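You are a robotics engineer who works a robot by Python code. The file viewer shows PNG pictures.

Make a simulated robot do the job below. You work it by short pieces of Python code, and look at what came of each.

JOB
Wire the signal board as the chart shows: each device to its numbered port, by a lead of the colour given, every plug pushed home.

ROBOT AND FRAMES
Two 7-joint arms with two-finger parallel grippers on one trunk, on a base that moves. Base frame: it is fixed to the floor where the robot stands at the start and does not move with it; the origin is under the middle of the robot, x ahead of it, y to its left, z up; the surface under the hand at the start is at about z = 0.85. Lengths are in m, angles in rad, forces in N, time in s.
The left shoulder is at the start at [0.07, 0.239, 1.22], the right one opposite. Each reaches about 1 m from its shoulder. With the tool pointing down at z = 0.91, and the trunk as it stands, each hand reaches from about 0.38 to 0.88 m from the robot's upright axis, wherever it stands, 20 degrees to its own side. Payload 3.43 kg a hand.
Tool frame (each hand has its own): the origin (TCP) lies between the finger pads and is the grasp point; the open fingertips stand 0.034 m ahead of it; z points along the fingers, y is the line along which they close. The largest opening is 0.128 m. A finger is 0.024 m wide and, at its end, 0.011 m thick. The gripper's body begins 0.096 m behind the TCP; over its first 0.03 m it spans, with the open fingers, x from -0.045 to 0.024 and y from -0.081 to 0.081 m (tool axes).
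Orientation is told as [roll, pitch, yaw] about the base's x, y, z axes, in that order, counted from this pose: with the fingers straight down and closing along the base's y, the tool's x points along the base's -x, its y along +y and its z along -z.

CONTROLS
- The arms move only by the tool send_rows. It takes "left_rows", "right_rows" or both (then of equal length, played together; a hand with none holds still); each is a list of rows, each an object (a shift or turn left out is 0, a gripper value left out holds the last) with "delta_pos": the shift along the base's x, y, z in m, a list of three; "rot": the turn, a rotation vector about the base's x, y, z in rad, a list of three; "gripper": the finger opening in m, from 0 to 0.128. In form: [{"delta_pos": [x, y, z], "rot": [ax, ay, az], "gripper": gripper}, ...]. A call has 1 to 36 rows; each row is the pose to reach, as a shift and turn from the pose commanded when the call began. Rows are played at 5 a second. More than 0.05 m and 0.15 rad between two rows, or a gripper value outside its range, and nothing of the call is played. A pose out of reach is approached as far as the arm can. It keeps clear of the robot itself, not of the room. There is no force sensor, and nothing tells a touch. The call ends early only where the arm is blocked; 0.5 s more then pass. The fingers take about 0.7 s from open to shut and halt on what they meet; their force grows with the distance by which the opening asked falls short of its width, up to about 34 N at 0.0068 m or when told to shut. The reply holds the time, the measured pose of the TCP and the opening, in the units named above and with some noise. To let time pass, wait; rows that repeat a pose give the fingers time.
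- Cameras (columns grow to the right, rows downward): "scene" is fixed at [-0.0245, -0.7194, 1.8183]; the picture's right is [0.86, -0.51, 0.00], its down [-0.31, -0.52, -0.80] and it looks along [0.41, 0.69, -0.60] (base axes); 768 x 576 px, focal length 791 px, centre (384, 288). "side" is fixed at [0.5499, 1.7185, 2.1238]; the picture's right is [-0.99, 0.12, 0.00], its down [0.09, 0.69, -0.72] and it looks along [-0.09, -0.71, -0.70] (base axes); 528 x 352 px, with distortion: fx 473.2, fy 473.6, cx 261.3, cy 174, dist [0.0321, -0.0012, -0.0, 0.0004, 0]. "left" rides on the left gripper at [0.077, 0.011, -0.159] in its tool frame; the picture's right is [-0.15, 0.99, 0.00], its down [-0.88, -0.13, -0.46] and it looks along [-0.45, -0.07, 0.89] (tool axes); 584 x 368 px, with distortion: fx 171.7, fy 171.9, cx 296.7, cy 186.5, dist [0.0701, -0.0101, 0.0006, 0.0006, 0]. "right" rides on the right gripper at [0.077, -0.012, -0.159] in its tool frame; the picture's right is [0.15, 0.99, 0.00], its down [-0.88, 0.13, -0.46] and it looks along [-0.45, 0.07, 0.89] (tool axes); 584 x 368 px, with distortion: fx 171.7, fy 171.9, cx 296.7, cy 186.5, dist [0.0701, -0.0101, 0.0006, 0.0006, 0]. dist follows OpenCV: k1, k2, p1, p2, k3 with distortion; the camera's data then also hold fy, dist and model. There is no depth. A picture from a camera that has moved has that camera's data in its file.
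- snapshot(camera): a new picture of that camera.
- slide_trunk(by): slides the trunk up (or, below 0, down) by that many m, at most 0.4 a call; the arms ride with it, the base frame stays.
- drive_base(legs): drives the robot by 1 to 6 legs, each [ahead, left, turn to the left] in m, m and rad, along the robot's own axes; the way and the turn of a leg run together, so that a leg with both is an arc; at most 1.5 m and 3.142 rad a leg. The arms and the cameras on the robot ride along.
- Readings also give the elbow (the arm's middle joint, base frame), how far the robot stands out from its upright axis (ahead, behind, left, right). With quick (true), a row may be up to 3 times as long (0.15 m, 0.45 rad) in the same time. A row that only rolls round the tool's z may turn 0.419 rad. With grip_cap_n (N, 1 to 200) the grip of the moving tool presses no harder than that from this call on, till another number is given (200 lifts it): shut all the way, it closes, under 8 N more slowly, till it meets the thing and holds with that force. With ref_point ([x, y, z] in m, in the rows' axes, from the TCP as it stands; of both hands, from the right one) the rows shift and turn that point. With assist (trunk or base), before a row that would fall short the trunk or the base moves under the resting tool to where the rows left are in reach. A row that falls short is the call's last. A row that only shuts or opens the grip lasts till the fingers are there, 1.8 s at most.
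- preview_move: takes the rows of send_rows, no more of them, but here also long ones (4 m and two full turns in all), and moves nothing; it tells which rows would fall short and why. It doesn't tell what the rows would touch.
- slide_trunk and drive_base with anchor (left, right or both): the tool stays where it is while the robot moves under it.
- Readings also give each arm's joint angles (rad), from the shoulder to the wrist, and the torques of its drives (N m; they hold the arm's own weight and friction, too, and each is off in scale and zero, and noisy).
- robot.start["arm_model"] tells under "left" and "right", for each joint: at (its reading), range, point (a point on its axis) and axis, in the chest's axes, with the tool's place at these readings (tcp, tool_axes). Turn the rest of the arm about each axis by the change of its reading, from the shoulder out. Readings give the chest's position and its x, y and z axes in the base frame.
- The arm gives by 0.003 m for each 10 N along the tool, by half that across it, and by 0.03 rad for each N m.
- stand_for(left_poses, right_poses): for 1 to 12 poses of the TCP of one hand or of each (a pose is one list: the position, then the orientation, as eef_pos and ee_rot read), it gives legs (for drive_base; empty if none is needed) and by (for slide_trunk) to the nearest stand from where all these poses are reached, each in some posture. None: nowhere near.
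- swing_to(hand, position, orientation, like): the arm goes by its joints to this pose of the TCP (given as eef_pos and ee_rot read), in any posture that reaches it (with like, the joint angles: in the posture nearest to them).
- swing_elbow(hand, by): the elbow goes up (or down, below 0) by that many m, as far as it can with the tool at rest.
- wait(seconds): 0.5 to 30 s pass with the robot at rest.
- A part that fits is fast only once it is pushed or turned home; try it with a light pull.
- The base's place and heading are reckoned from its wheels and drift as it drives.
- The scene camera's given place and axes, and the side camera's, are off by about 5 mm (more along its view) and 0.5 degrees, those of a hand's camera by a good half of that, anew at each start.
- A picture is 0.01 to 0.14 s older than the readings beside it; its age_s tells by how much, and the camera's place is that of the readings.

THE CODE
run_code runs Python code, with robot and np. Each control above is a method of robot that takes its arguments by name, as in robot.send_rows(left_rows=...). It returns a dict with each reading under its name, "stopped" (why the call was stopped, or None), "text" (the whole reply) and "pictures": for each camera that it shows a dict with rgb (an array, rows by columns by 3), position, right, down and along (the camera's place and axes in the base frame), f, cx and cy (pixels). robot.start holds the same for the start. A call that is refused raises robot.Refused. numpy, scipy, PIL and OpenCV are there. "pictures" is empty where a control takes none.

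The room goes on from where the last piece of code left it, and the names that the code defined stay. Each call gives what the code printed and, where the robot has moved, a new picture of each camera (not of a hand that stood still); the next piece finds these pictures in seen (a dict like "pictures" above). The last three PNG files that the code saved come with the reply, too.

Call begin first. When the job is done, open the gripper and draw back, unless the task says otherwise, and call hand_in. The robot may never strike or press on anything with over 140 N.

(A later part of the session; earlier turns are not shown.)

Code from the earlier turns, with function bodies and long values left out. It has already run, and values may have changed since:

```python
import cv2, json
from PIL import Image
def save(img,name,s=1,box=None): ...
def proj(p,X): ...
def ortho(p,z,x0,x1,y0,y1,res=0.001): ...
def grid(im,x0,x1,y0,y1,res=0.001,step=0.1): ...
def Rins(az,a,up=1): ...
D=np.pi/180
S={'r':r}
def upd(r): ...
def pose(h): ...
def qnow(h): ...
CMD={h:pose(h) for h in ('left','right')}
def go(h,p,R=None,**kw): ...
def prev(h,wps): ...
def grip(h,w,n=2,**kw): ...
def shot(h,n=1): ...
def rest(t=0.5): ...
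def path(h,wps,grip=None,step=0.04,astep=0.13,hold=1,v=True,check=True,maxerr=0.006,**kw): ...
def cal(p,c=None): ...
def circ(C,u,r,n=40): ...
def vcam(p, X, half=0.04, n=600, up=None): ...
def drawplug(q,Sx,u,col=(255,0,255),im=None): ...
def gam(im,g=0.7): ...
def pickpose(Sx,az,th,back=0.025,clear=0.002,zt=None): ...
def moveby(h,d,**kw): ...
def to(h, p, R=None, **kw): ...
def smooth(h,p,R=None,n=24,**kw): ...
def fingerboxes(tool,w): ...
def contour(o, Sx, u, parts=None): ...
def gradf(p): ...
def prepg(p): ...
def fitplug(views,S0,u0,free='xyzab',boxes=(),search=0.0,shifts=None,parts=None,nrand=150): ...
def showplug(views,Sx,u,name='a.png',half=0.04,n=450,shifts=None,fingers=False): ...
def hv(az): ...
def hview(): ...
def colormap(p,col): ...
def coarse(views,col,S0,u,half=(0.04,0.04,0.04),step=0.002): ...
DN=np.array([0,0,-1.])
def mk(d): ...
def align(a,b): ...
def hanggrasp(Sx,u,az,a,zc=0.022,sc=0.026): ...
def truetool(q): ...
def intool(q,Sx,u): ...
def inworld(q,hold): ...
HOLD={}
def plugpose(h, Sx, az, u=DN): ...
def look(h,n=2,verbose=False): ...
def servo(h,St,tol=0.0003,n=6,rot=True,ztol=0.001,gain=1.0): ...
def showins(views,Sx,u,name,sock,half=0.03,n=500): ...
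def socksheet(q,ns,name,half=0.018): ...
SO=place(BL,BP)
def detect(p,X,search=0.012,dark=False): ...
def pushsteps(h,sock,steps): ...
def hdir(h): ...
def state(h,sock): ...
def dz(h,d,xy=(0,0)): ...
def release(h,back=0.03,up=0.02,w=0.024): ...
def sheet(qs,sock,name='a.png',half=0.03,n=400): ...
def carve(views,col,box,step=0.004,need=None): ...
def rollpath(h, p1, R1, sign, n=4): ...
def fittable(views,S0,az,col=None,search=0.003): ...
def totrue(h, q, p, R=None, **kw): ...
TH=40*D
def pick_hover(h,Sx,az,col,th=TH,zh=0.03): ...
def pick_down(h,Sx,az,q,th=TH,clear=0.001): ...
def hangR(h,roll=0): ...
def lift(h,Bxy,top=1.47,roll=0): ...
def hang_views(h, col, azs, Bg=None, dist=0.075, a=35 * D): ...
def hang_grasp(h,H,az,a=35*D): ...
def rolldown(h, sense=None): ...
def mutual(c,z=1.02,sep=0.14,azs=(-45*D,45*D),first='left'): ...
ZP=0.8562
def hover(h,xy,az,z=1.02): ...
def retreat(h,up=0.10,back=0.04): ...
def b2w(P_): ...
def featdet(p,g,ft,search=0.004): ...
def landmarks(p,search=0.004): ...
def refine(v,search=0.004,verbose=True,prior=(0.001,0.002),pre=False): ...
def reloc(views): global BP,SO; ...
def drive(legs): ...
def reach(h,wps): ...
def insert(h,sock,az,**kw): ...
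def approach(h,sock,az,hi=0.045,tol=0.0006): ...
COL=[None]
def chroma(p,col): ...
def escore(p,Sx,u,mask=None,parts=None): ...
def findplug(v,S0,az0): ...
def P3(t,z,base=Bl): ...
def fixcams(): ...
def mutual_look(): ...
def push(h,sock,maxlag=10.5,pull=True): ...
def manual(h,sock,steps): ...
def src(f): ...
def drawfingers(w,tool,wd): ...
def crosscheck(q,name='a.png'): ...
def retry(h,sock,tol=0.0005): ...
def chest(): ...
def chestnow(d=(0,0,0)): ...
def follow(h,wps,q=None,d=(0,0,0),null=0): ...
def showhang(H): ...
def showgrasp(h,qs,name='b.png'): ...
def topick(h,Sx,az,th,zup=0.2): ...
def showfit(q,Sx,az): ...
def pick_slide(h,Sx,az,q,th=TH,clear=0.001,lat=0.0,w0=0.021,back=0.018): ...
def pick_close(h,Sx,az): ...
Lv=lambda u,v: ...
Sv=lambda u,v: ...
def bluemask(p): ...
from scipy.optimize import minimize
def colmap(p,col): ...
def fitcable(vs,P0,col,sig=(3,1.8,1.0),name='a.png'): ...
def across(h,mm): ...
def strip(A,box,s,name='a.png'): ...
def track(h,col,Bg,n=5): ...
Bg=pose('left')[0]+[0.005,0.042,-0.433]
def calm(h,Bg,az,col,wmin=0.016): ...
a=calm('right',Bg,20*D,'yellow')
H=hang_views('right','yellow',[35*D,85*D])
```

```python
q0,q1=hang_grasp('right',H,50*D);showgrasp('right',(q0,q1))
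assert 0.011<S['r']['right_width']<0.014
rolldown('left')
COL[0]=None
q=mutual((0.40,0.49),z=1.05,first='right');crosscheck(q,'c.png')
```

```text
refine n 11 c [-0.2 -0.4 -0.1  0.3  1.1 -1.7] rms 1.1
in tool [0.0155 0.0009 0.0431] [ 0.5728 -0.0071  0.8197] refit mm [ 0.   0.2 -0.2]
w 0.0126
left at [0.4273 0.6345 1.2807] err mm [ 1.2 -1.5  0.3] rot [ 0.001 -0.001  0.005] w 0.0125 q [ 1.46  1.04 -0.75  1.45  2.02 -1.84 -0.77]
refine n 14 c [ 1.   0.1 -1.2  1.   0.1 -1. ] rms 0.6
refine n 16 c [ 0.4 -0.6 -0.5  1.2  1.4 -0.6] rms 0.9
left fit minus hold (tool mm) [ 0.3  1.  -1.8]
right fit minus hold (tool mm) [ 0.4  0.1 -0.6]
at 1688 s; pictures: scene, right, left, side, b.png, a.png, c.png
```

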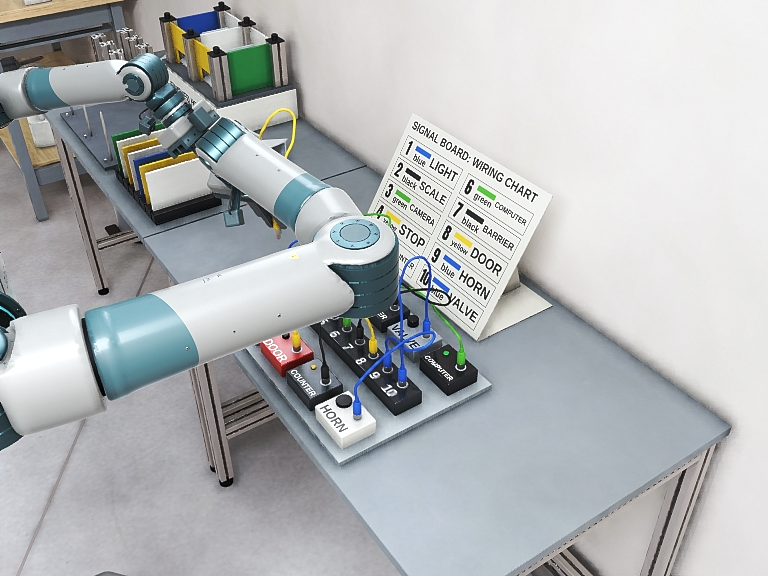

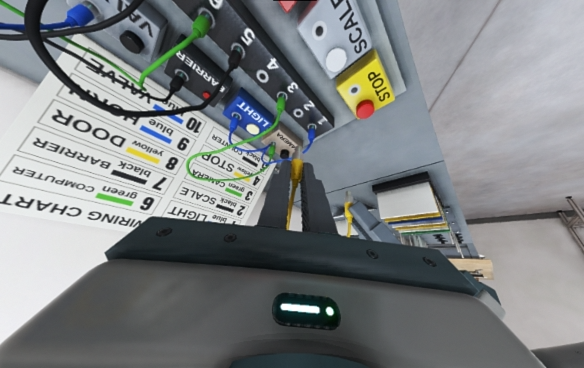

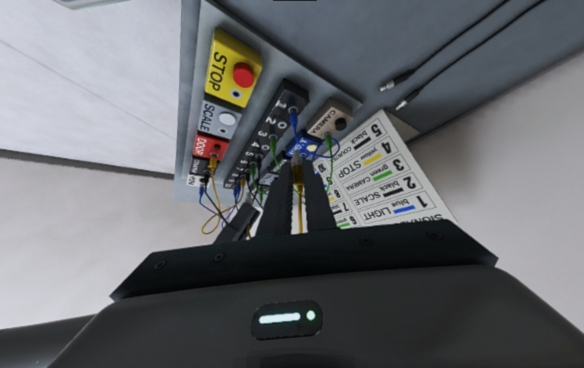

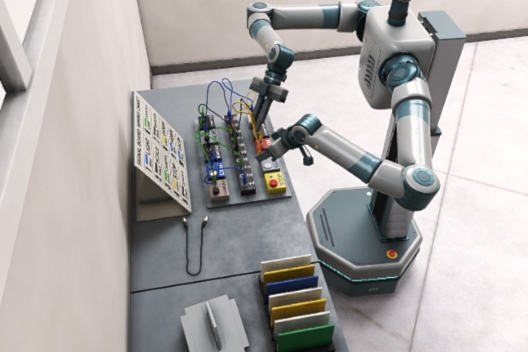

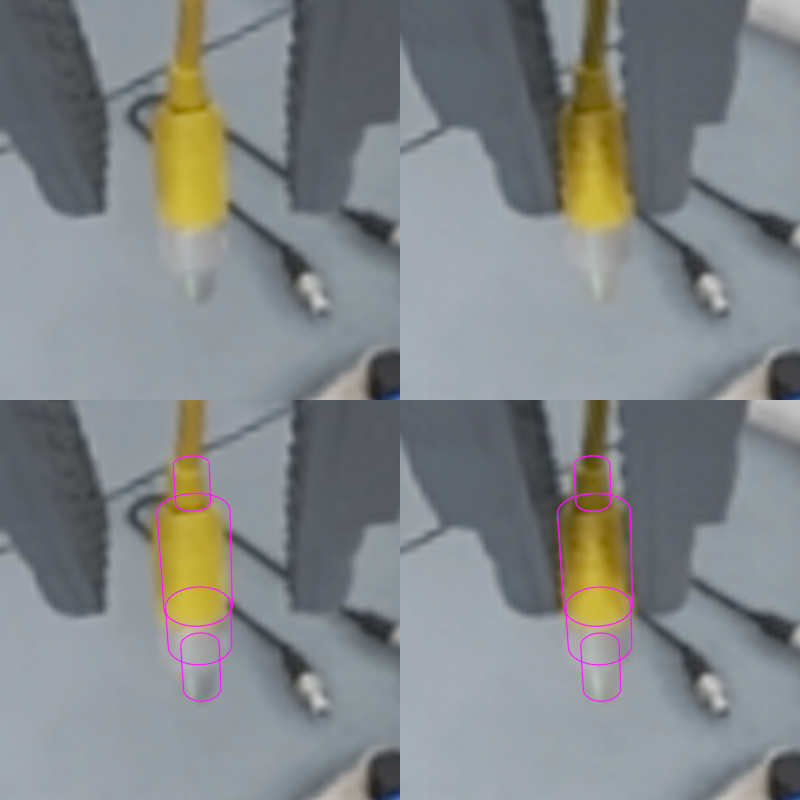

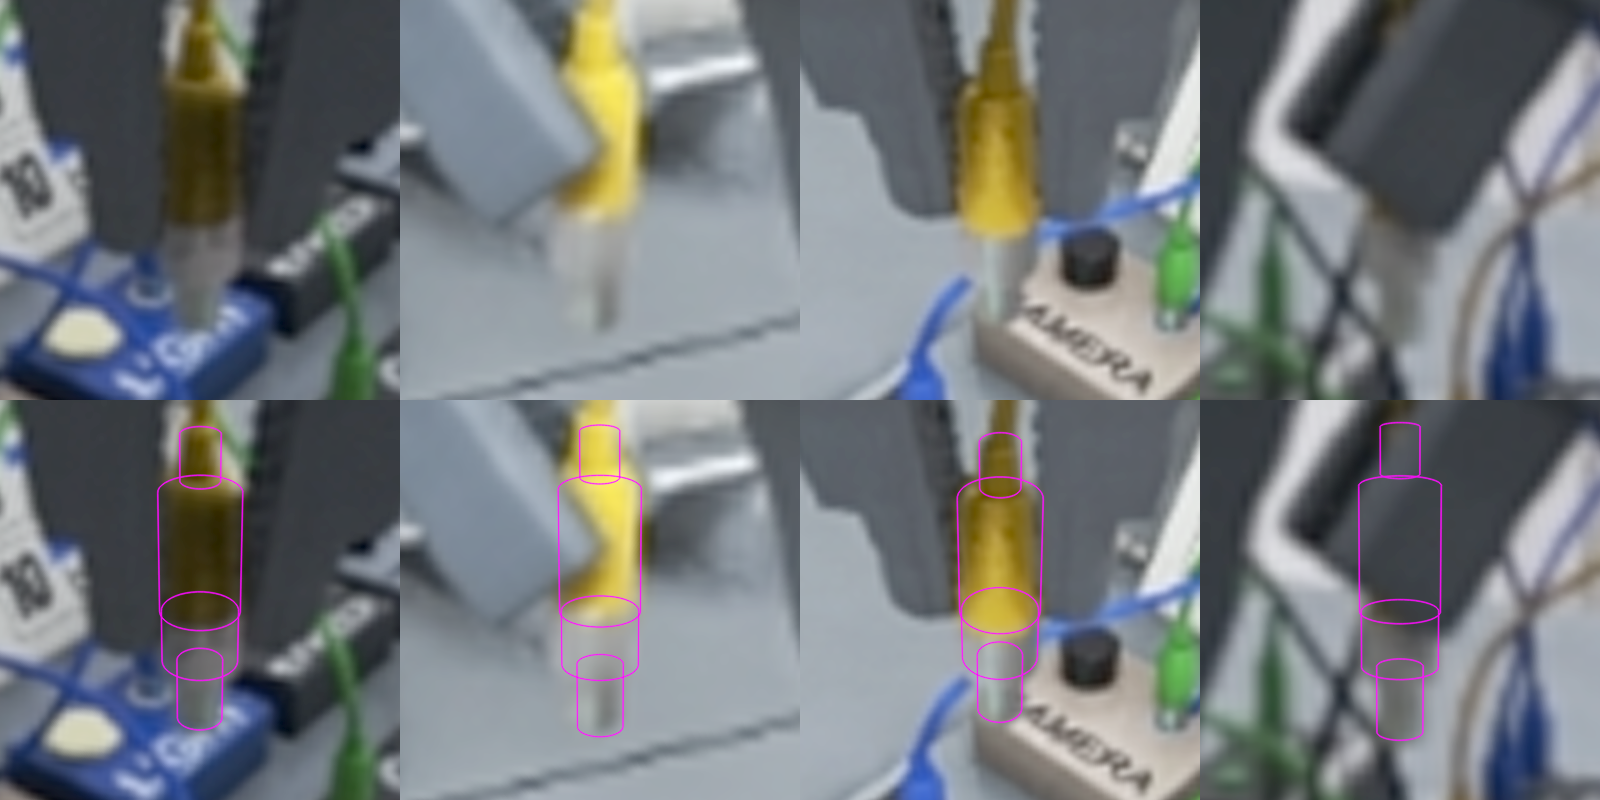

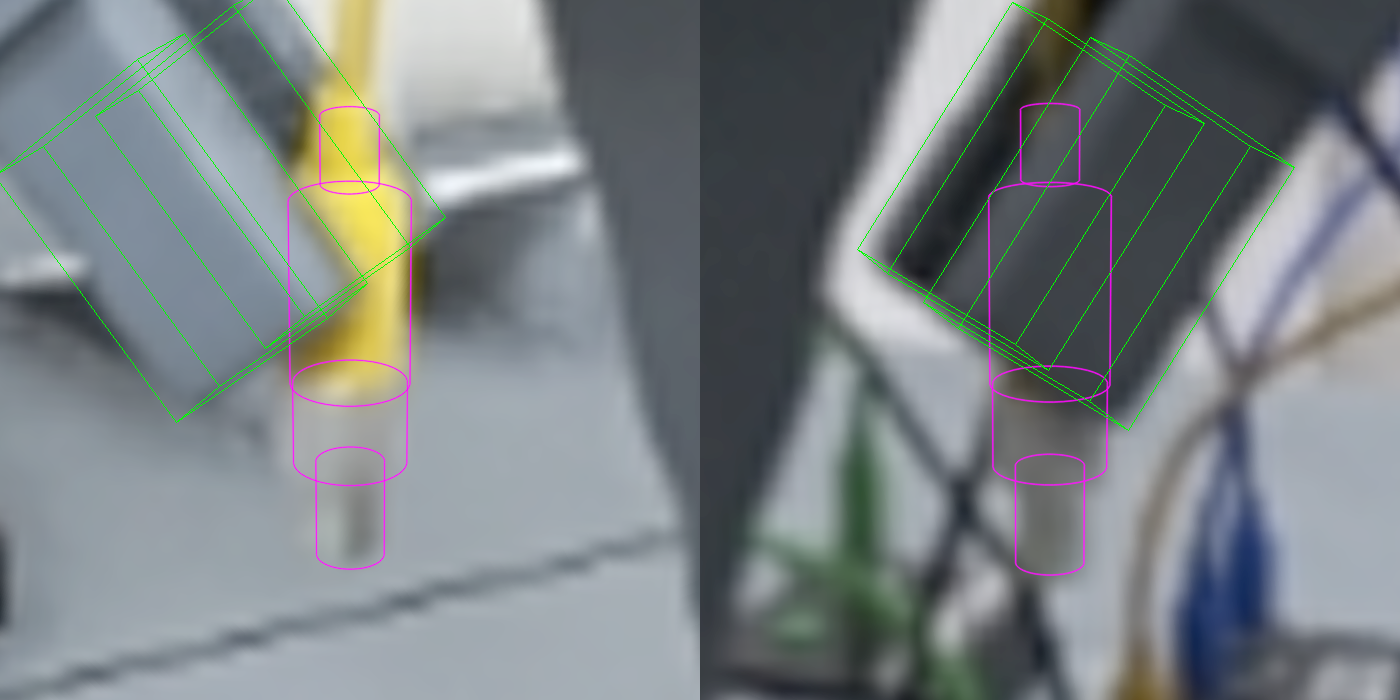

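```python
across('left',0.8);across('right',0.3);s_,u_=HOLD['left'];HOLD['left']=(s_-0.0005*u_,u_)
for a_ in (-5,-12): print(a_,prev('right',[plugpose('right',SO['p4']+[0,0,0.12],a_*D),plugpose('right',SO['p4']-[0,0,0.012],a_*D)]))
for a_ in (0,-10,-20): print(a_,prev('left',[plugpose('left',SO['STOP']+[0,0,0.12],a_*D),plugpose('left',SO['STOP']-[0,0,0.012],a_*D)]))
hover('left',(0.38,0.58),-45*D,1.04)
hover('right',(0.43,0.39),-10*D,1.02)
hover('right',SO['p4'][:2],-10*D,0.98);rest()
qa=look('left',2);qb=look('right',2)
Image.fromarray(gam(np.hstack([vcam(p_,SO['p4']+[0.0,0.0,0.06],0.14,700)['rgb'] for p_ in (qa,qb)]),0.7)).save('a.png')
```

```text
-5 every row is in reach
-12 every row is in reach
0 left hand would fall short: row 2, 3, 4, 5 (row 2: joint 4 at its end (1 is at the shoulder); short by 0.005 m and 0.035 rad; another posture of the arm reaches the last pose; with assist the robot looks for a place from which the rows are in reach)
-10 left hand would fall short: row 2, 3, 4 (row 2: joint 4 at its end (1 is at the shoulder); short by 0.033 m and 0.175 rad; another posture of the arm reaches the last pose; with assist the robot looks for a place from which the rows are in reach)
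-20 left hand would fall short: row 2, 3 (row 2: joint 4 at its end (1 is at the shoulder); short by 0.019 m and 0.07 rad; another posture of the arm reaches the last pose; with assist the robot looks for a place from which the rows are in reach)
at 1693 s; pictures: scene, right, left, side, a.png
```

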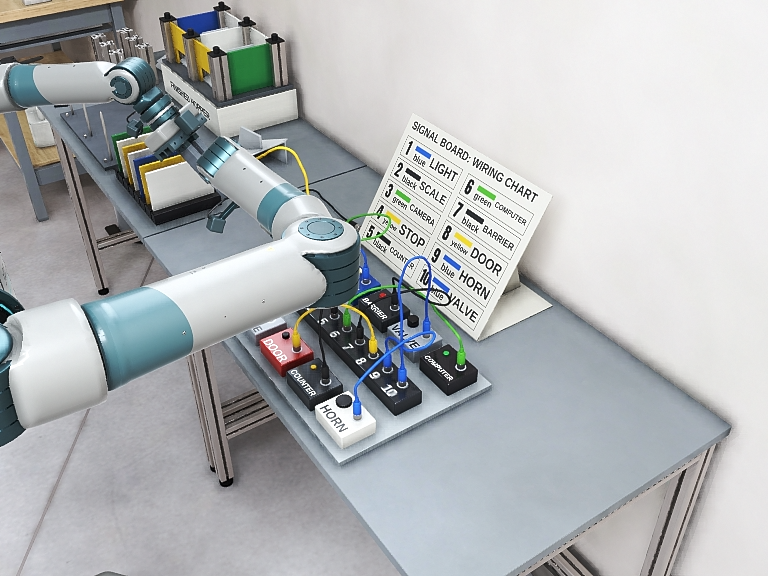

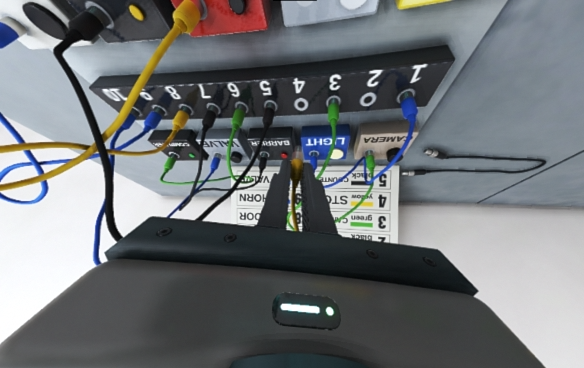

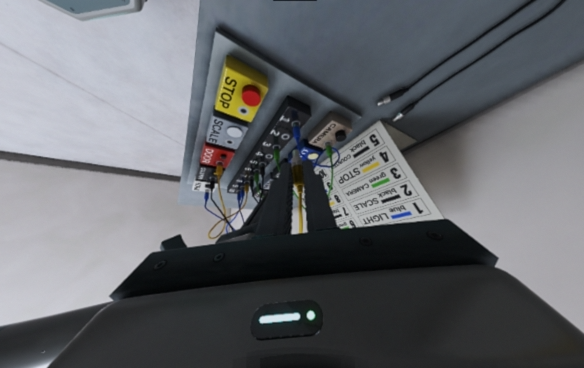

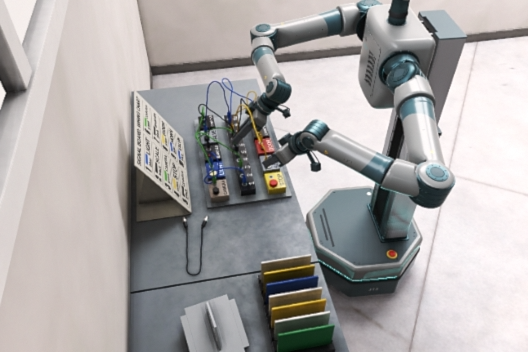

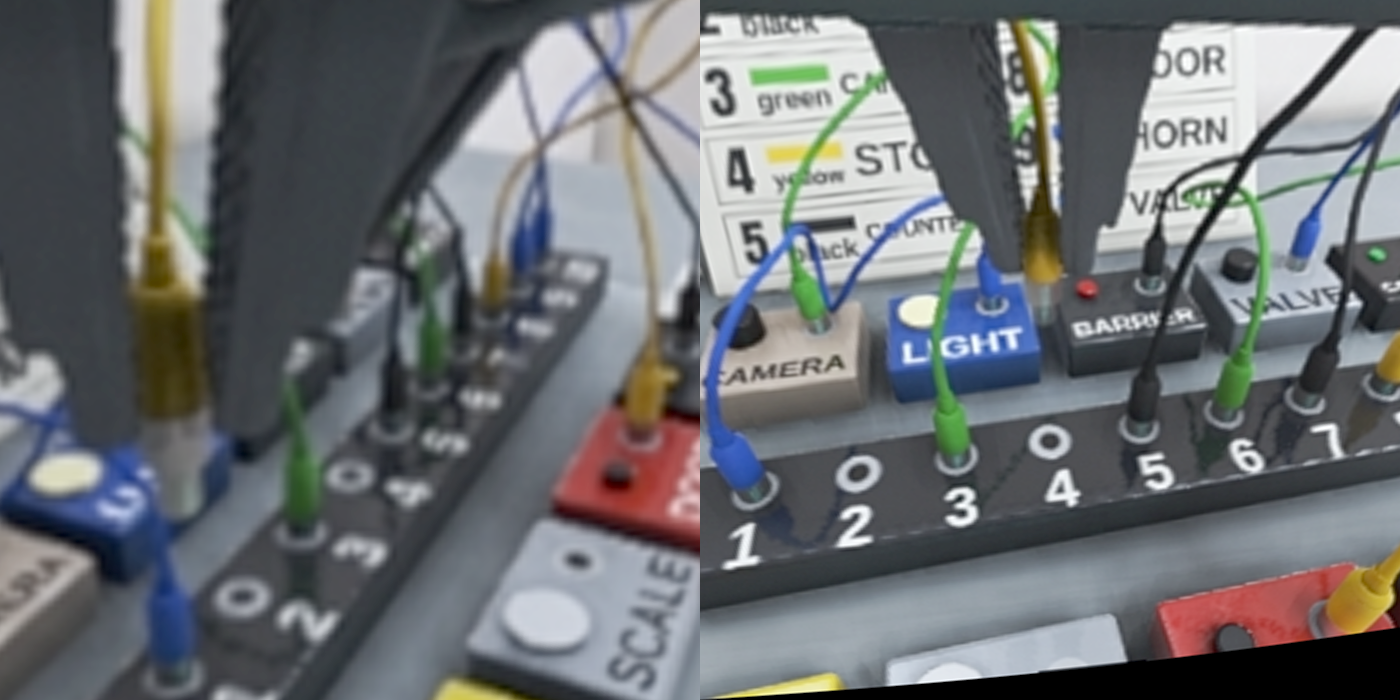

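```python
ok,qs=insert('right','p4',-10*D,zh=0.97);print(ok)
if ok:
    path('right',[((0.39,0.395,1.02),None),((0.37,0.38,1.17),Rins(25*D,30*D)),((0.36,0.10,1.22),Rins(45*D,25*D))],step=0.03)
    for a_ in (-30,-40,-50): print(a_,prev('left',[plugpose('left',SO['STOP']+[0,0,0.10],a_*D),plugpose('left',SO['STOP']-[0,0,0.012],a_*D)]))
```

```text
servo 0 n 13 e mm [-0.08  0.07 -3.97] tilt deg [-0.1  0.2] c [-0.5 -0.3  1.2  2.5 -0.4 -1.8]
  servo 1 n 14 e mm [-1.11  0.26  0.51] tilt deg [-0.1  0.2] c [ 0.6  0.1  0.1  1.6  1.  -2. ]
  servo 0 n 14 e mm [-1.11  0.26 -3.99] tilt deg [-0.1  0.2] c [ 0.6  0.1  0.1  1.6  1.  -2. ]
  servo 1 n 12 e mm [-0.14  0.31 -0.57] tilt deg [0.  0.2] c [ 0.4  0.9  0.   2.5 -1.8 -0.5]
push (height,lag) [(14.7, -0.4), (12.4, -0.7), (11.2, 0.1), (8.9, -0.1), (8.2, 1.1), (7.3, 2.2), (6.8, 3.7), (5.7, 4.6), (2.5, 3.4), (1.6, 4.5), (1.6, 6.5), (1.6, 8.5), (1.5, 10.5), (1.4, 12.3)] xy [-0.3  0. ] w 0.0126 n 13
pull: lag -2.2 moved -0.24 mm
again: height 1.1 lag 10.0
final: height 1.1 lag 1.5
True
right at [0.3602 0.1017 1.2211] err mm [0.2 1.7 1.1] rot [-0.002  0.003  0.003] w 0.0237 q [ 1.68  0.76 -1.16  2.17  1.65 -1.58  0.66]
-30 every row is in reach
-40 every row is in reach
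-50 every row is in reach
at 1722 s; pictures: scene, right, side, p4.png
```

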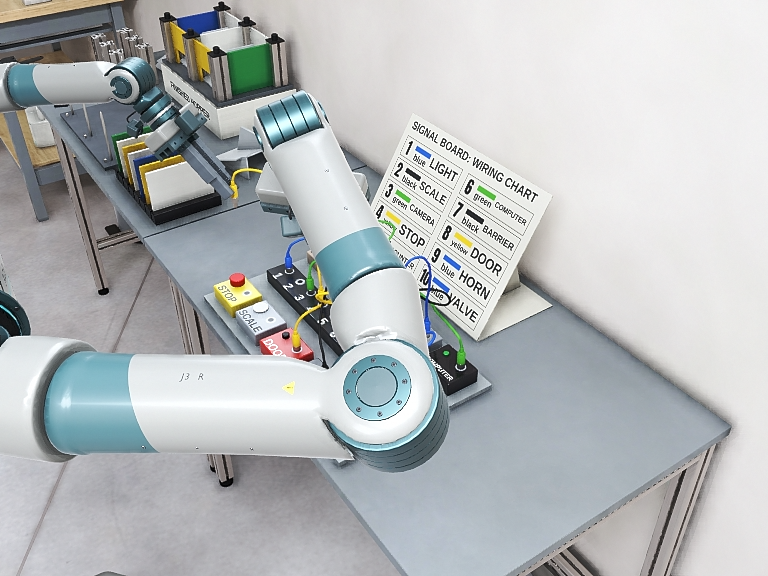

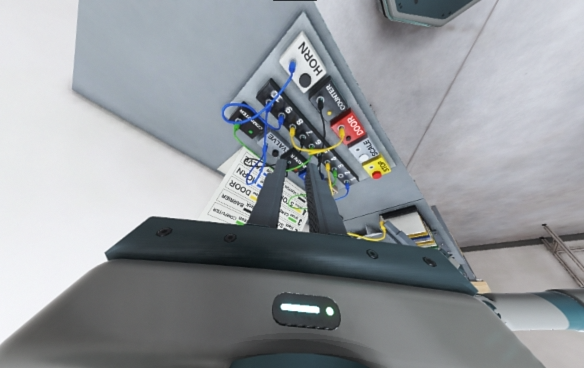

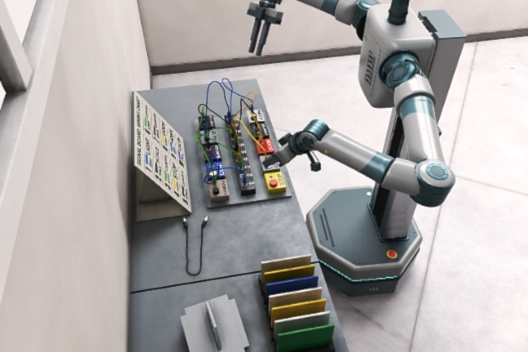

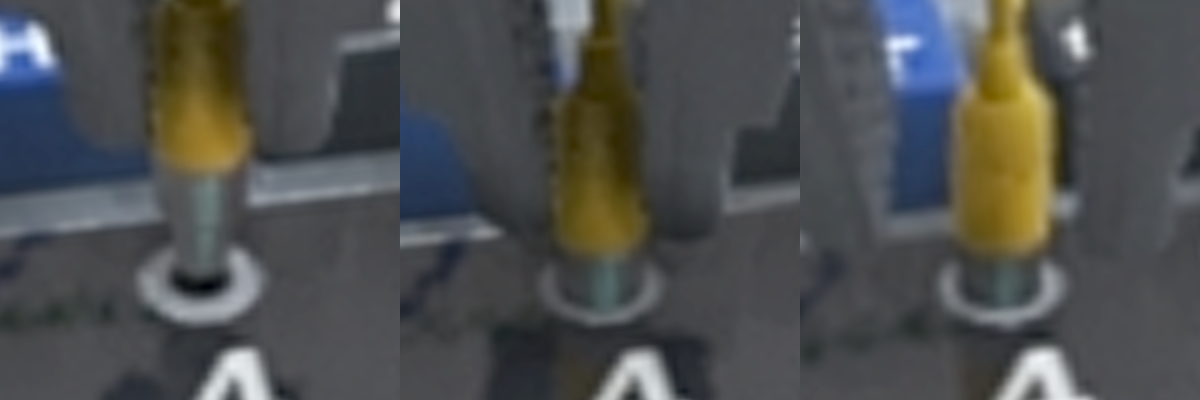

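```python
vs=[qa,q['left'],q['right'],H['HV'][0],H['HV'][1],qs[0]]
def redm(w):
    im=w['rgb'].astype(float);return (im[...,0]-im[...,1]>0.35*im[...,0])&(im[...,0]>50)
ws=[vcam(p_,SO['STOP']+[-0.003,0.036,0.008],0.04,300) for p_ in vs];ms=[redm(w) for w in ws]
def sil(w,x):
    c=SO['STOP']+[x[0],x[1],0];P=np.vstack([proj(w,circ(c+[0,0,z],DN,x[2])) for z in (x[4],x[3])]);m=np.zeros((300,300),np.uint8)
    cv2.fillConvexPoly(m,(cv2.convexHull(P.astype(np.float32))*16).round().astype(np.int32),1,shift=4);return m>0
use=[k for k in range(len(ws)) if ms[k].sum()>3000];print(use)
o=minimize(lambda x:sum((sil(ws[k],x*1e-3)^ms[k]).sum() for k in use),[-3,40,14,14,1],method='Nelder-Mead',options=dict(maxfev=600,initial_simplex=np.array([-3,40,14,14,1.])+np.vstack([np.zeros(5),2*np.eye(5)])))
print(o.x.round(1))
ims=[]
for w in ws:
    im=w['rgb'].copy();cs,_=cv2.findContours(sil(w,o.x*1e-3).astype(np.uint8),0,1);cv2.drawContours(im,cs,-1,(0,255,255),1);ims.append(im)
Image.fromarray(np.vstack([np.hstack(ims[:3]),np.hstack(ims[3:])])).save('a.png')
# clearance of the fingers from the button, for each azimuth, plug seated, at grip and at release width
c=SO['STOP']+np.r_[o.x[:2]*1e-3,0];B=np.vstack([circ(c+[0,0,z],DN,r_) for z in np.linspace(0,o.x[3]*1e-3,5) for r_ in (o.x[2]*1e-3,0.008)])
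for a_ in (10,0,-10,-30,-45,-60,-75,-90):
    tp=plugpose('left',SO['STOP'],a_*D);out=[]
    for wd in (0.0125,0.019,0.024):
        out.append(min(np.linalg.norm(np.maximum(np.maximum(lo-(B-p_)@R_,(B-p_)@R_-hi),0),axis=1).min() for p_,R_,lo,hi in fingerboxes(tp,wd)))
    print(a_,(np.array(out)*1e3).round(1),reach('left',[plugpose('left',SO['STOP']+[0,0,0.10],a_*D),plugpose('left',SO['STOP']-[0,0,0.012],a_*D)]))
```

```text
[0, 1, 2, 3, 4, 5]
[-3.4 41.  14.8 12.8  1.3]
10 [10.7  7.9  5.8] False
0 [9.1 6.  3.7] False
-10 [7.6 4.3 1.8] False
-30 [3.1 0.4 0. ] True
-45 [2.7 1.7 1. ] True
-60 [4.9 4.9 4.9] True
-75 [7.5 7.6 7.9] True
-90 [8.  8.5 9.3] True
at 1722 s; pictures: scene, side, a.png
```

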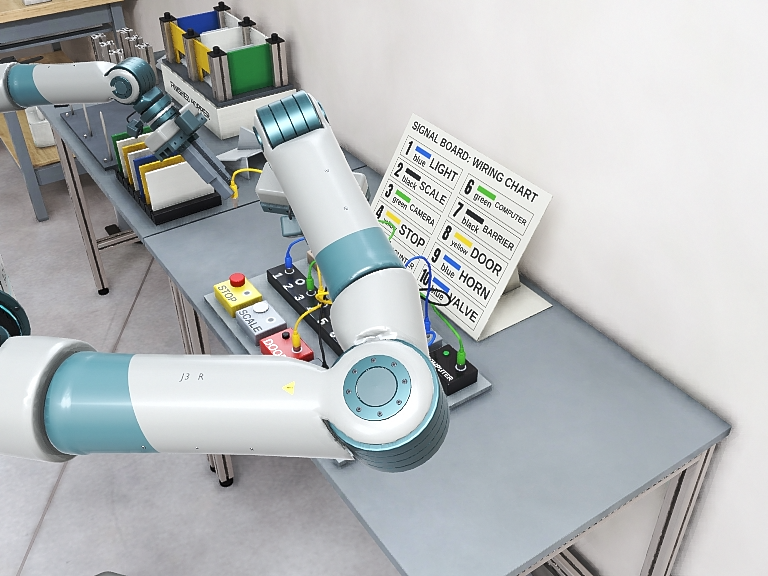

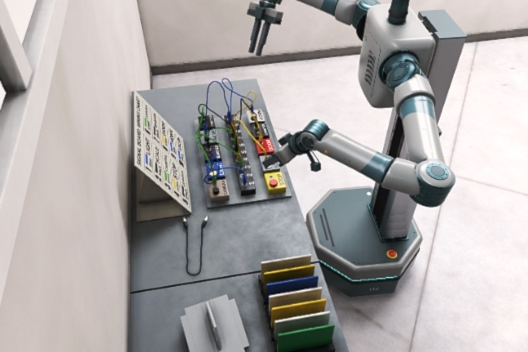

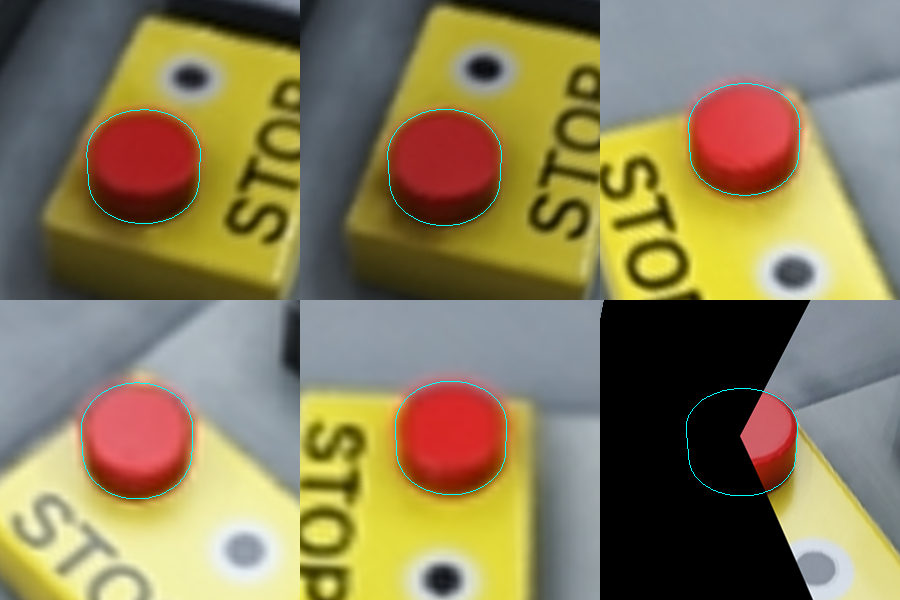

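```python
az=-82*D
hover('left',SO['STOP'][:2],az,1.0)
hover('left',SO['STOP'][:2],az,0.94);rest()
qa=look('left',2,True);sv,sd=fixcams()
smooth('right',(0.34,0.12,1.22),Rins(70*D,25*D),n=8,v=False,grip=0.08);rest();qb=look('right',2,True)
Image.fromarray(gam(np.hstack([vcam(p_,SO['STOP']+[0.05,-0.05,0.08],0.16,520)['rgb'] for p_ in (qa,qb,sd)]),0.8)).save('a.png')
```

```text
refine n 12 c [ 1.7  0.1 -2.2 -0.2 -0.8 -1.1] rms 0.9
refine n 13 c [-0.7 -0.1 -0.4 -0.1  3.   0.5] rms 0.5
at 1728 s; pictures: scene, right, left, side, a.png
```

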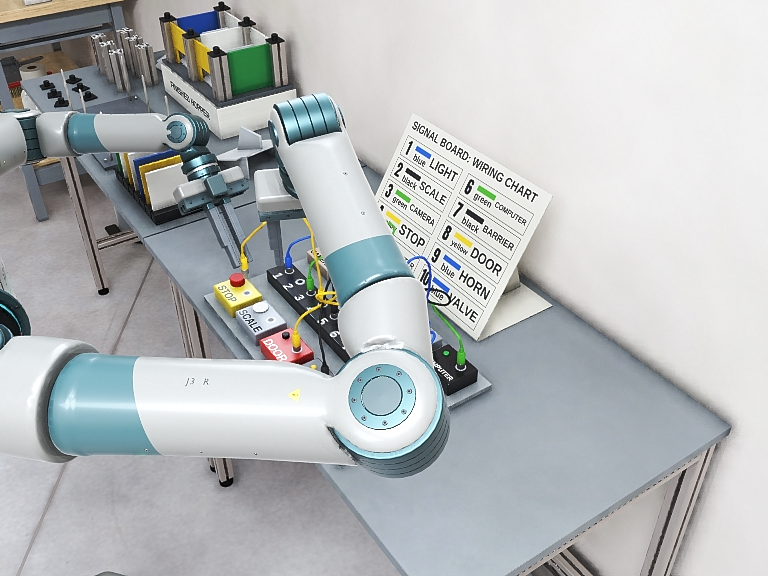

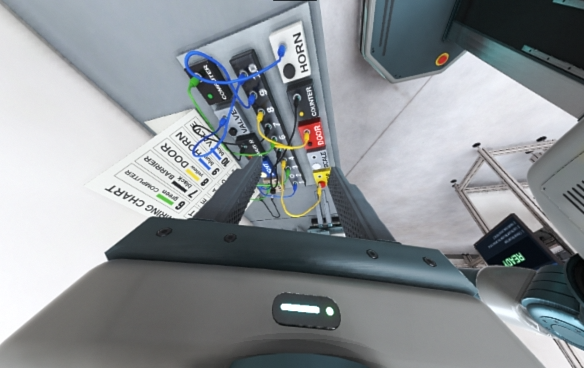

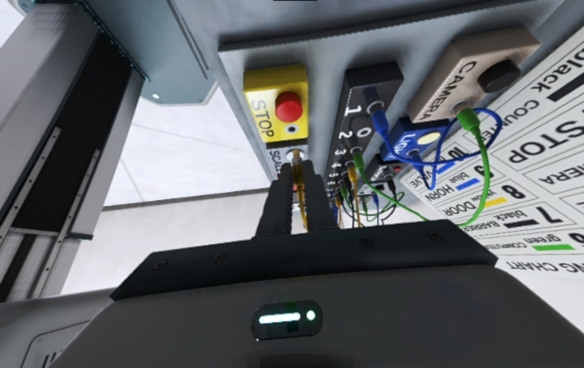

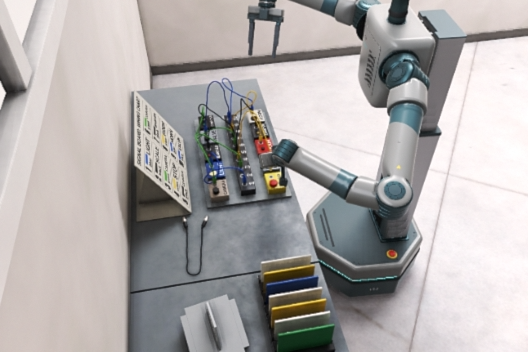

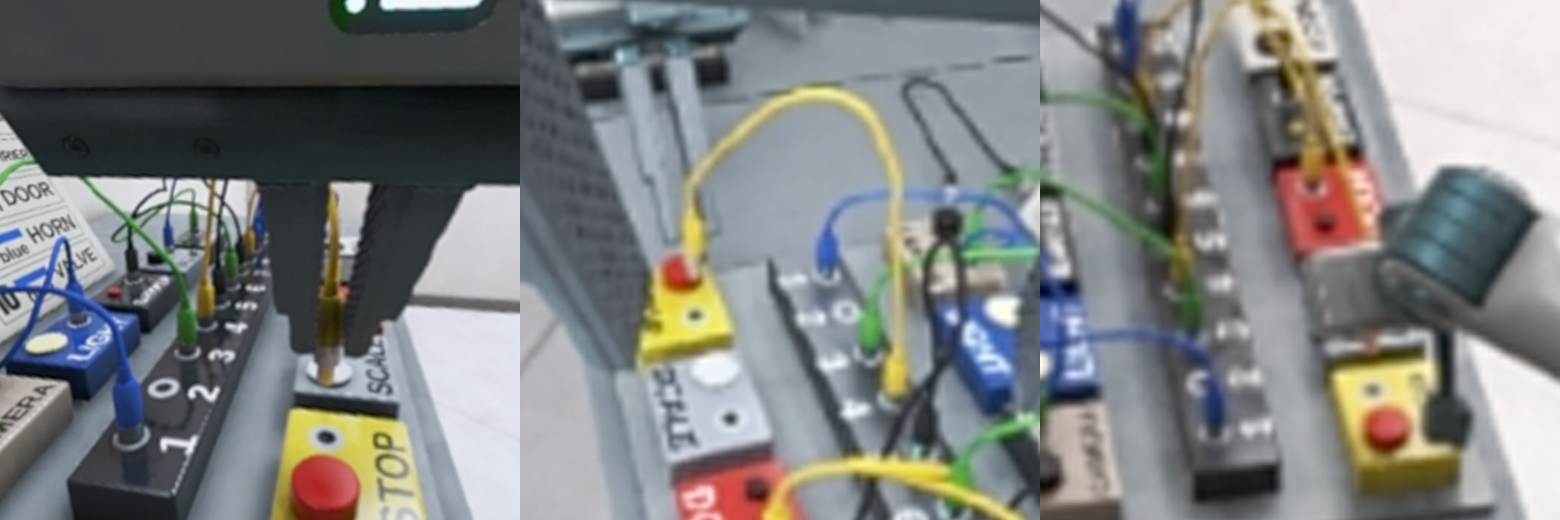

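```python
ok,qs=insert('left','STOP',az,zh=0.94,rel=False);print(ok)
if ok:
    qs.append(release('left',back=0.026,up=0.034,w=0.022));sheet(qs,'STOP','STOP.png')
```

```text
servo 0 n 10 e mm [-1.13 -1.52 -3.79] tilt deg [0.2 0. ] c [ 1.8  0.3  0.4  0.1 -0.3 -0.6]
  servo 1 n 9 e mm [-0.32 -1.62  1.58] tilt deg [0.1 0.1] c [ 2.7 -0.5 -0.7  0.9  1.  -0.4]
  servo 0 n 9 e mm [-0.32 -1.62 -2.92] tilt deg [0.1 0.1] c [ 2.7 -0.5 -0.7  0.9  0.9 -0.4]
  servo 1 n 9 e mm [-0.49 -0.46 -0.58] tilt deg [0.1 0.1] c [ 2.3 -0.6 -0.9  1.3 -1.3 -2.2]
  servo 2 n 9 e mm [-0.23 -0.25 -0.41] tilt deg [0.1 0.1] c [ 2.5 -1.  -1.1  1.1 -1.1 -2.2]
push (height,lag) [(15.8, 0.9), (13.3, 0.4), (11.8, 0.9), (9.6, 0.7), (8.5, 1.6), (6.2, 1.3), (5.2, 2.3), (4.3, 3.4), (2.4, 3.4), (0.3, 3.4), (0.2, 5.3), (0.1, 7.2), (0.2, 9.3), (0.1, 11.2)] xy [-0.  -1.4] w 0.0125 n 7
pull: lag -2.1 moved -0.13 mm
again: height -0.0 lag 10.0
final: height -0.0 lag 1.5
True
at 1752 s; pictures: scene, left, side, STOP.png
```

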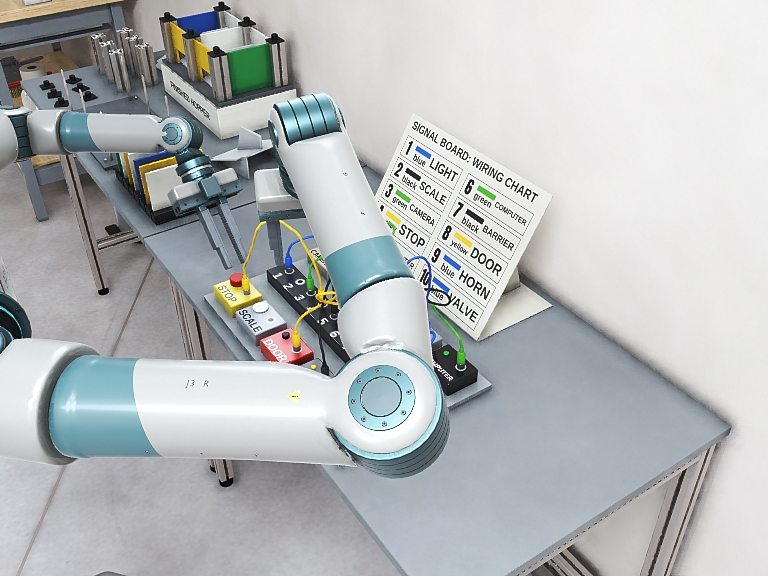

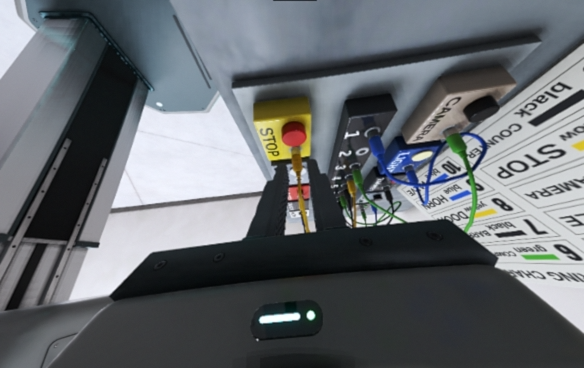

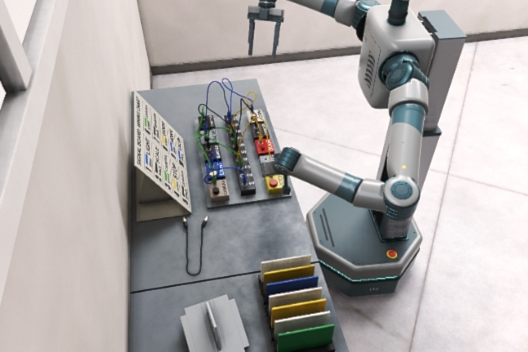

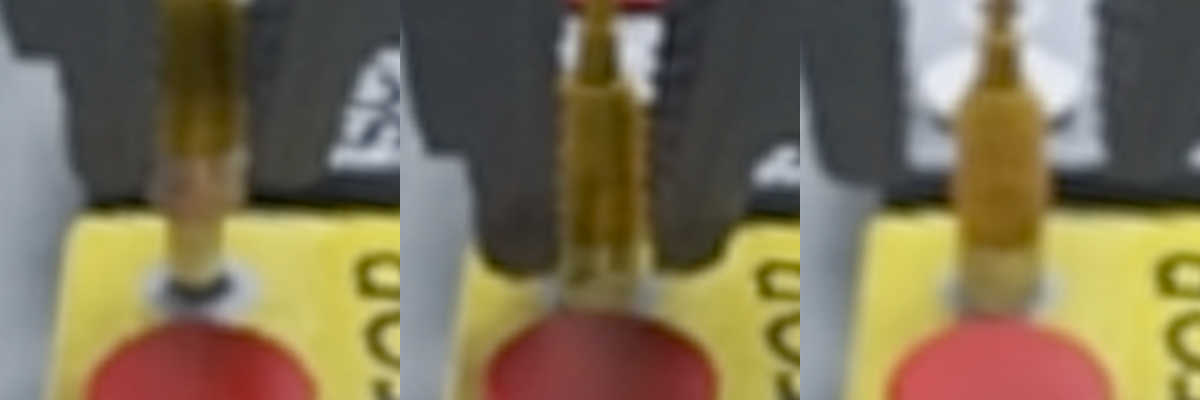

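```python
path('left',[((0.345,0.60,1.03),None),((0.44,0.70,1.12),Rins(-70*D,20*D))],step=0.025)
drive([[0.145,0.02,0]])
V=[]
smooth('right',(0.48,0.28,1.22),Rins(45*D,25*D),n=10,v=False,grip=0.08);rest(0.5);V.append(shot('right',2))
for p_,az,a in [((0.50,0.62,1.12),-70*D,20*D),((0.56,0.68,1.02),-70*D,25*D)]:
    R_=Rins(az,a);ok=reach('left',[(p_,R_)]);print(ok)
    if ok:
        smooth('left',p_,R_,n=12,v=False,grip=0.10);rest(0.5);V.append(shot('left',2))
smooth('right',(0.50,0.10,1.25),Rins(45*D,25*D),n=10,v=False);rest(0.5);V.append(shot('right',2))
reloc(V)
smooth('left',(0.635,0.66,0.97),Rins(-70*D,10*D),n=12,v=False,grip=0.12);rest(0.5);g1=look('left',3,True)
im=ortho(g1,ZP,0.55,0.80,0.55,0.88,0.0004);Image.fromarray(grid(im,0.55,0.80,0.55,0.88,0.0004,0.05)).save('a.png')
```

```text
left at [0.4392 0.7003 1.1172] err mm [-0.8  0.3 -2.8] rot [-0.004 -0.004 -0.   ] w 0.0223 q [ 1.22  1.12 -0.82  1.56  1.67 -1.75 -0.8 ]
[-0.0213, 0.2538, 0.0] []
True
True
reloc [17, 4, 14] [1.3 2.1 0.3 4.5]
reloc [17, 4, 4, 14] [-0.3 -0.2  0.3  0.2]
refine n 4 c [0.4 0.3 0.6 0.5 1.3 1.9] rms 1.1
at 1775 s; pictures: scene, right, left, side, a.png
```

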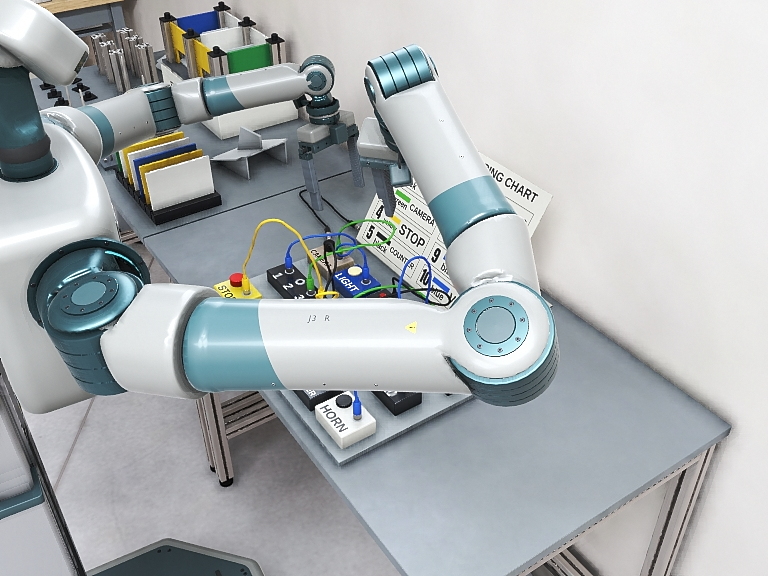

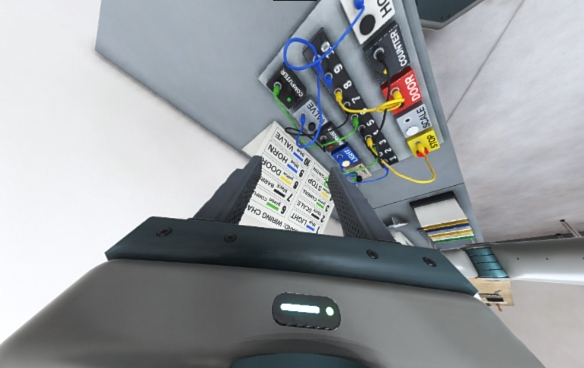

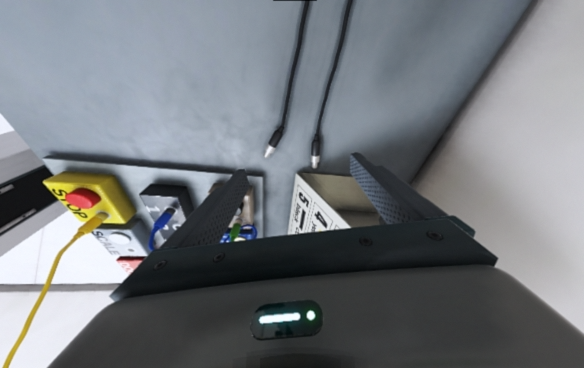

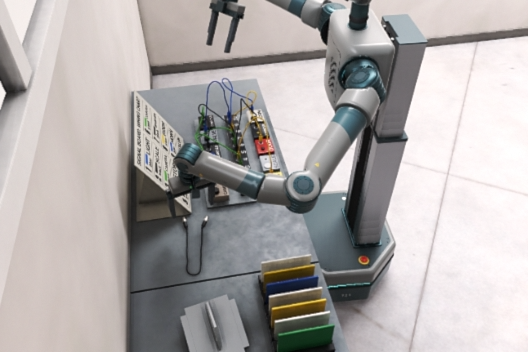

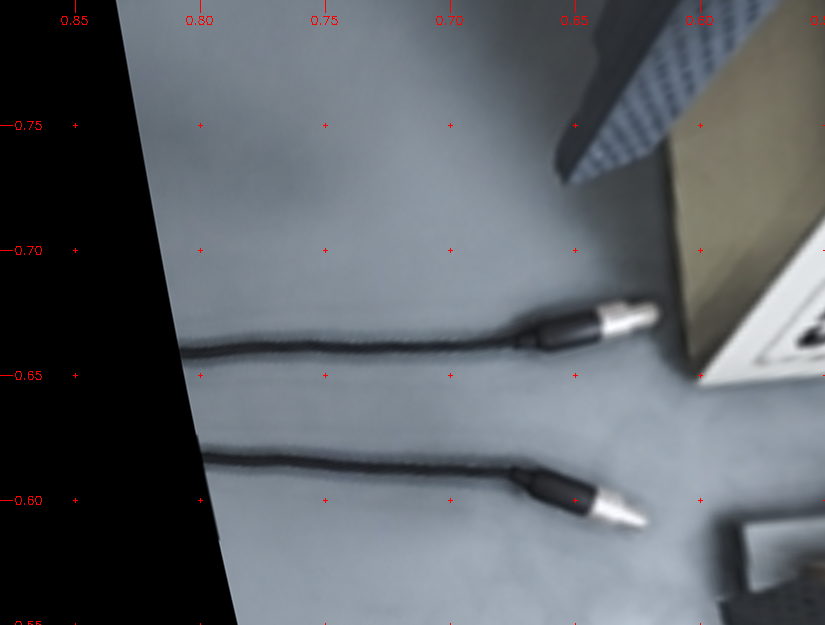

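```python
COL[0]='black'
Sx,az=findplug([g1],(0.672,0.631),-80*D);print(Sx,az/D)
pp,Rp=pickpose(Sx,az,TH,clear=0.001)
go('left',(0.60,0.72,1.10),None,grip=0.026,v=False)
wp=rollpath('left',(0.62,0.72,1.08),Rp,-1,n=6)
for q_,e,m,pts in follow('left',wp+[(pp+[0,0,0.1],Rp),(pp,Rp)])[::3]: print('  ',q_.round(2),round(e,3),pts[3].round(2))
path('left',wp[:3],v=False)
path('left',wp[3:]+[(pp+[0,0.01,0.08],Rp)])
print(S['r']['left_elbow'],prev('left',[(pp,Rp)]))
Sx,az,q=pick_hover('left',Sx,az,'black')
print(S['r']['left_elbow'],qnow('left'))
showfit(q,Sx,az)
```

```text
[0.6717 0.6329 0.8562] -78.52999851691575
   [ 1.25  1.04 -0.87  1.47  1.55 -1.82 -0.58] 0.0 [0.28 0.85 1.21]
   [ 1.19  1.06 -0.82  1.41  1.67 -1.73  0.1 ] 0.0 [0.27 0.85 1.2 ]
   [ 1.14  1.07 -0.79  1.32  1.81 -1.67  0.76] 0.0 [0.26 0.85 1.19]
   [ 1.09  1.08 -0.79  1.24  1.97 -1.6   1.41] 0.0 [0.25 0.86 1.18]
   [ 1.03  1.01 -0.82  1.12  2.06 -1.51  1.78] 0.0 [0.27 0.84 1.15]
   [ 0.91  0.84 -0.86  0.87  2.01 -1.4   1.53] 0.0 [0.3  0.79 1.09]
left at [0.6607 0.6878 0.9638] err mm [-2.4  2.4  2.5] rot [-0.001  0.001 -0.005] w 0.0255 q [ 0.99  0.94 -0.86  1.02  2.04 -1.45  1.68]
[0.2871, 0.8223, 1.1247] every row is in reach
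refine n 2 c [-0.7 -0.9  0.  -0.2 -0.7  0. ] rms 1.1
fit [0.6717 0.6316 0.8562] -78.7 moved mm [-0.1 -1.4  0. ]
[0.2944, 0.809, 1.1049] [ 0.942  0.885 -0.894  0.96   2.042 -1.388  1.607]
at 1785 s; pictures: scene, left, side, a.png
```

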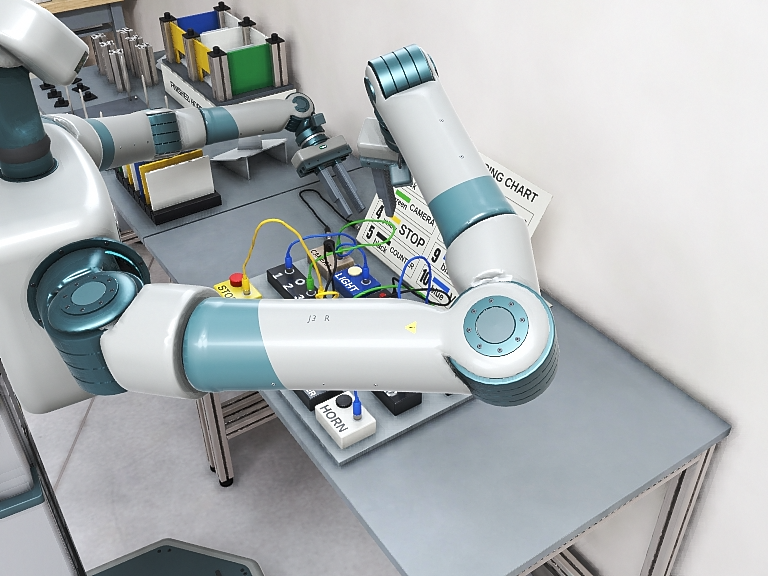

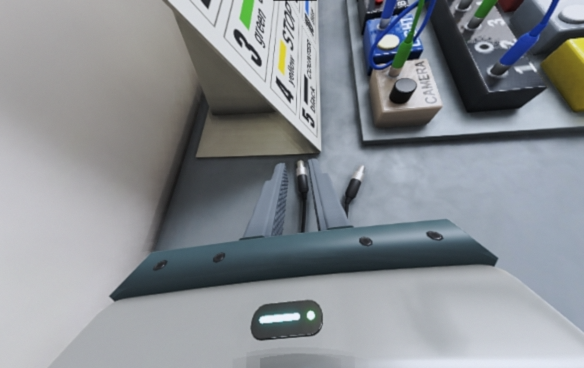

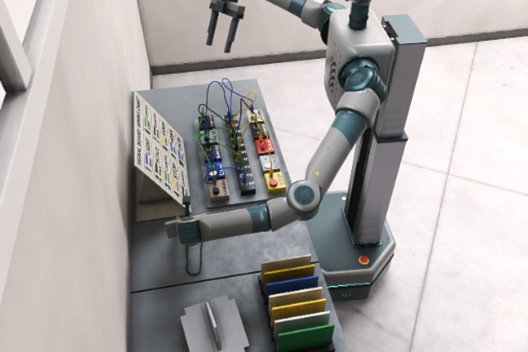

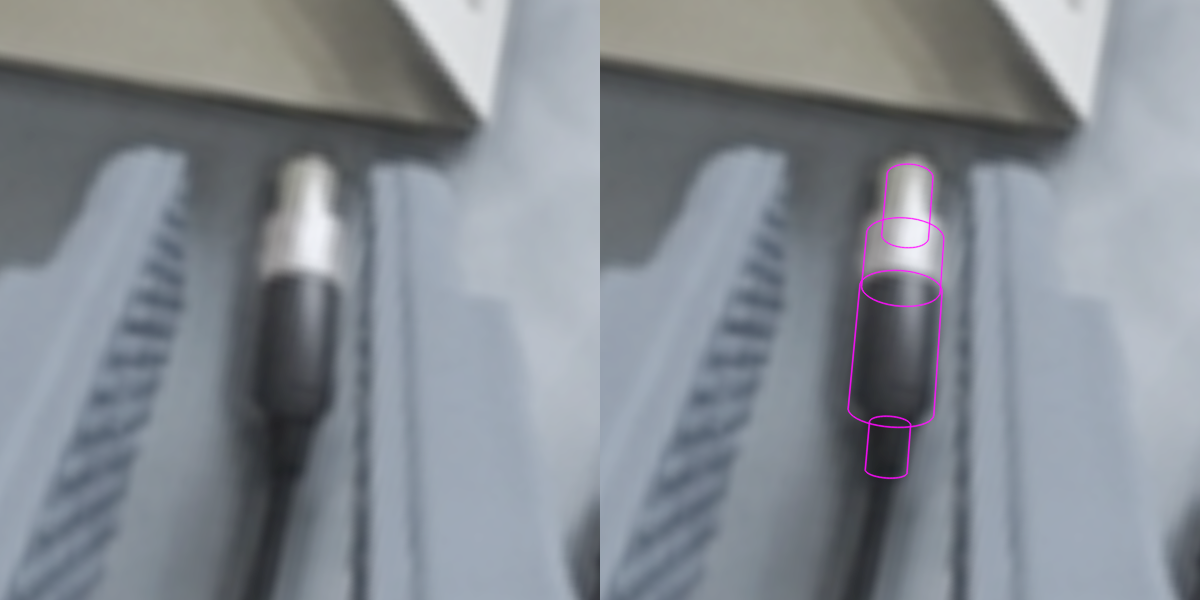

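```python
Sx=Sx+0.0005*hv(az)
q0,q1=pick_down('left',Sx,az,q,clear=0.0012)
ims=[]
for p_ in (q0,q1):
    w=vcam(p_,Sx-0.012*hv(az),0.04,450);raw=w['rgb'].copy();drawplug(w,*(inworld(p_,HOLD['left']) if p_ is q1 else (Sx,hv(az))));ims.append(np.vstack([raw,w['rgb']]))
Image.fromarray(gam(np.hstack(ims),0.7)).save('a.png')
assert 0.011<S['r']['left_width']<0.014
h='left'
moveby(h,[-0.002,0.012,0.03],step=0.01,v=False)
go(h,(0.63,0.72,1.05),step=0.025,v=False)
go(h,(0.61,0.68,1.22),step=0.02,v=False);rest()
s1=shot('scene',1);save(s1['rgb'],'b.png',4,(230,40,430,270))
```

```text
pick err mm [-0.6  0.5  0. ] n 2
w 0.0126
hold [0.0076 0.0013 0.05  ] [0.6423 0.0007 0.7665]
at 1797 s; pictures: scene, left, side, a.png, b.png
```

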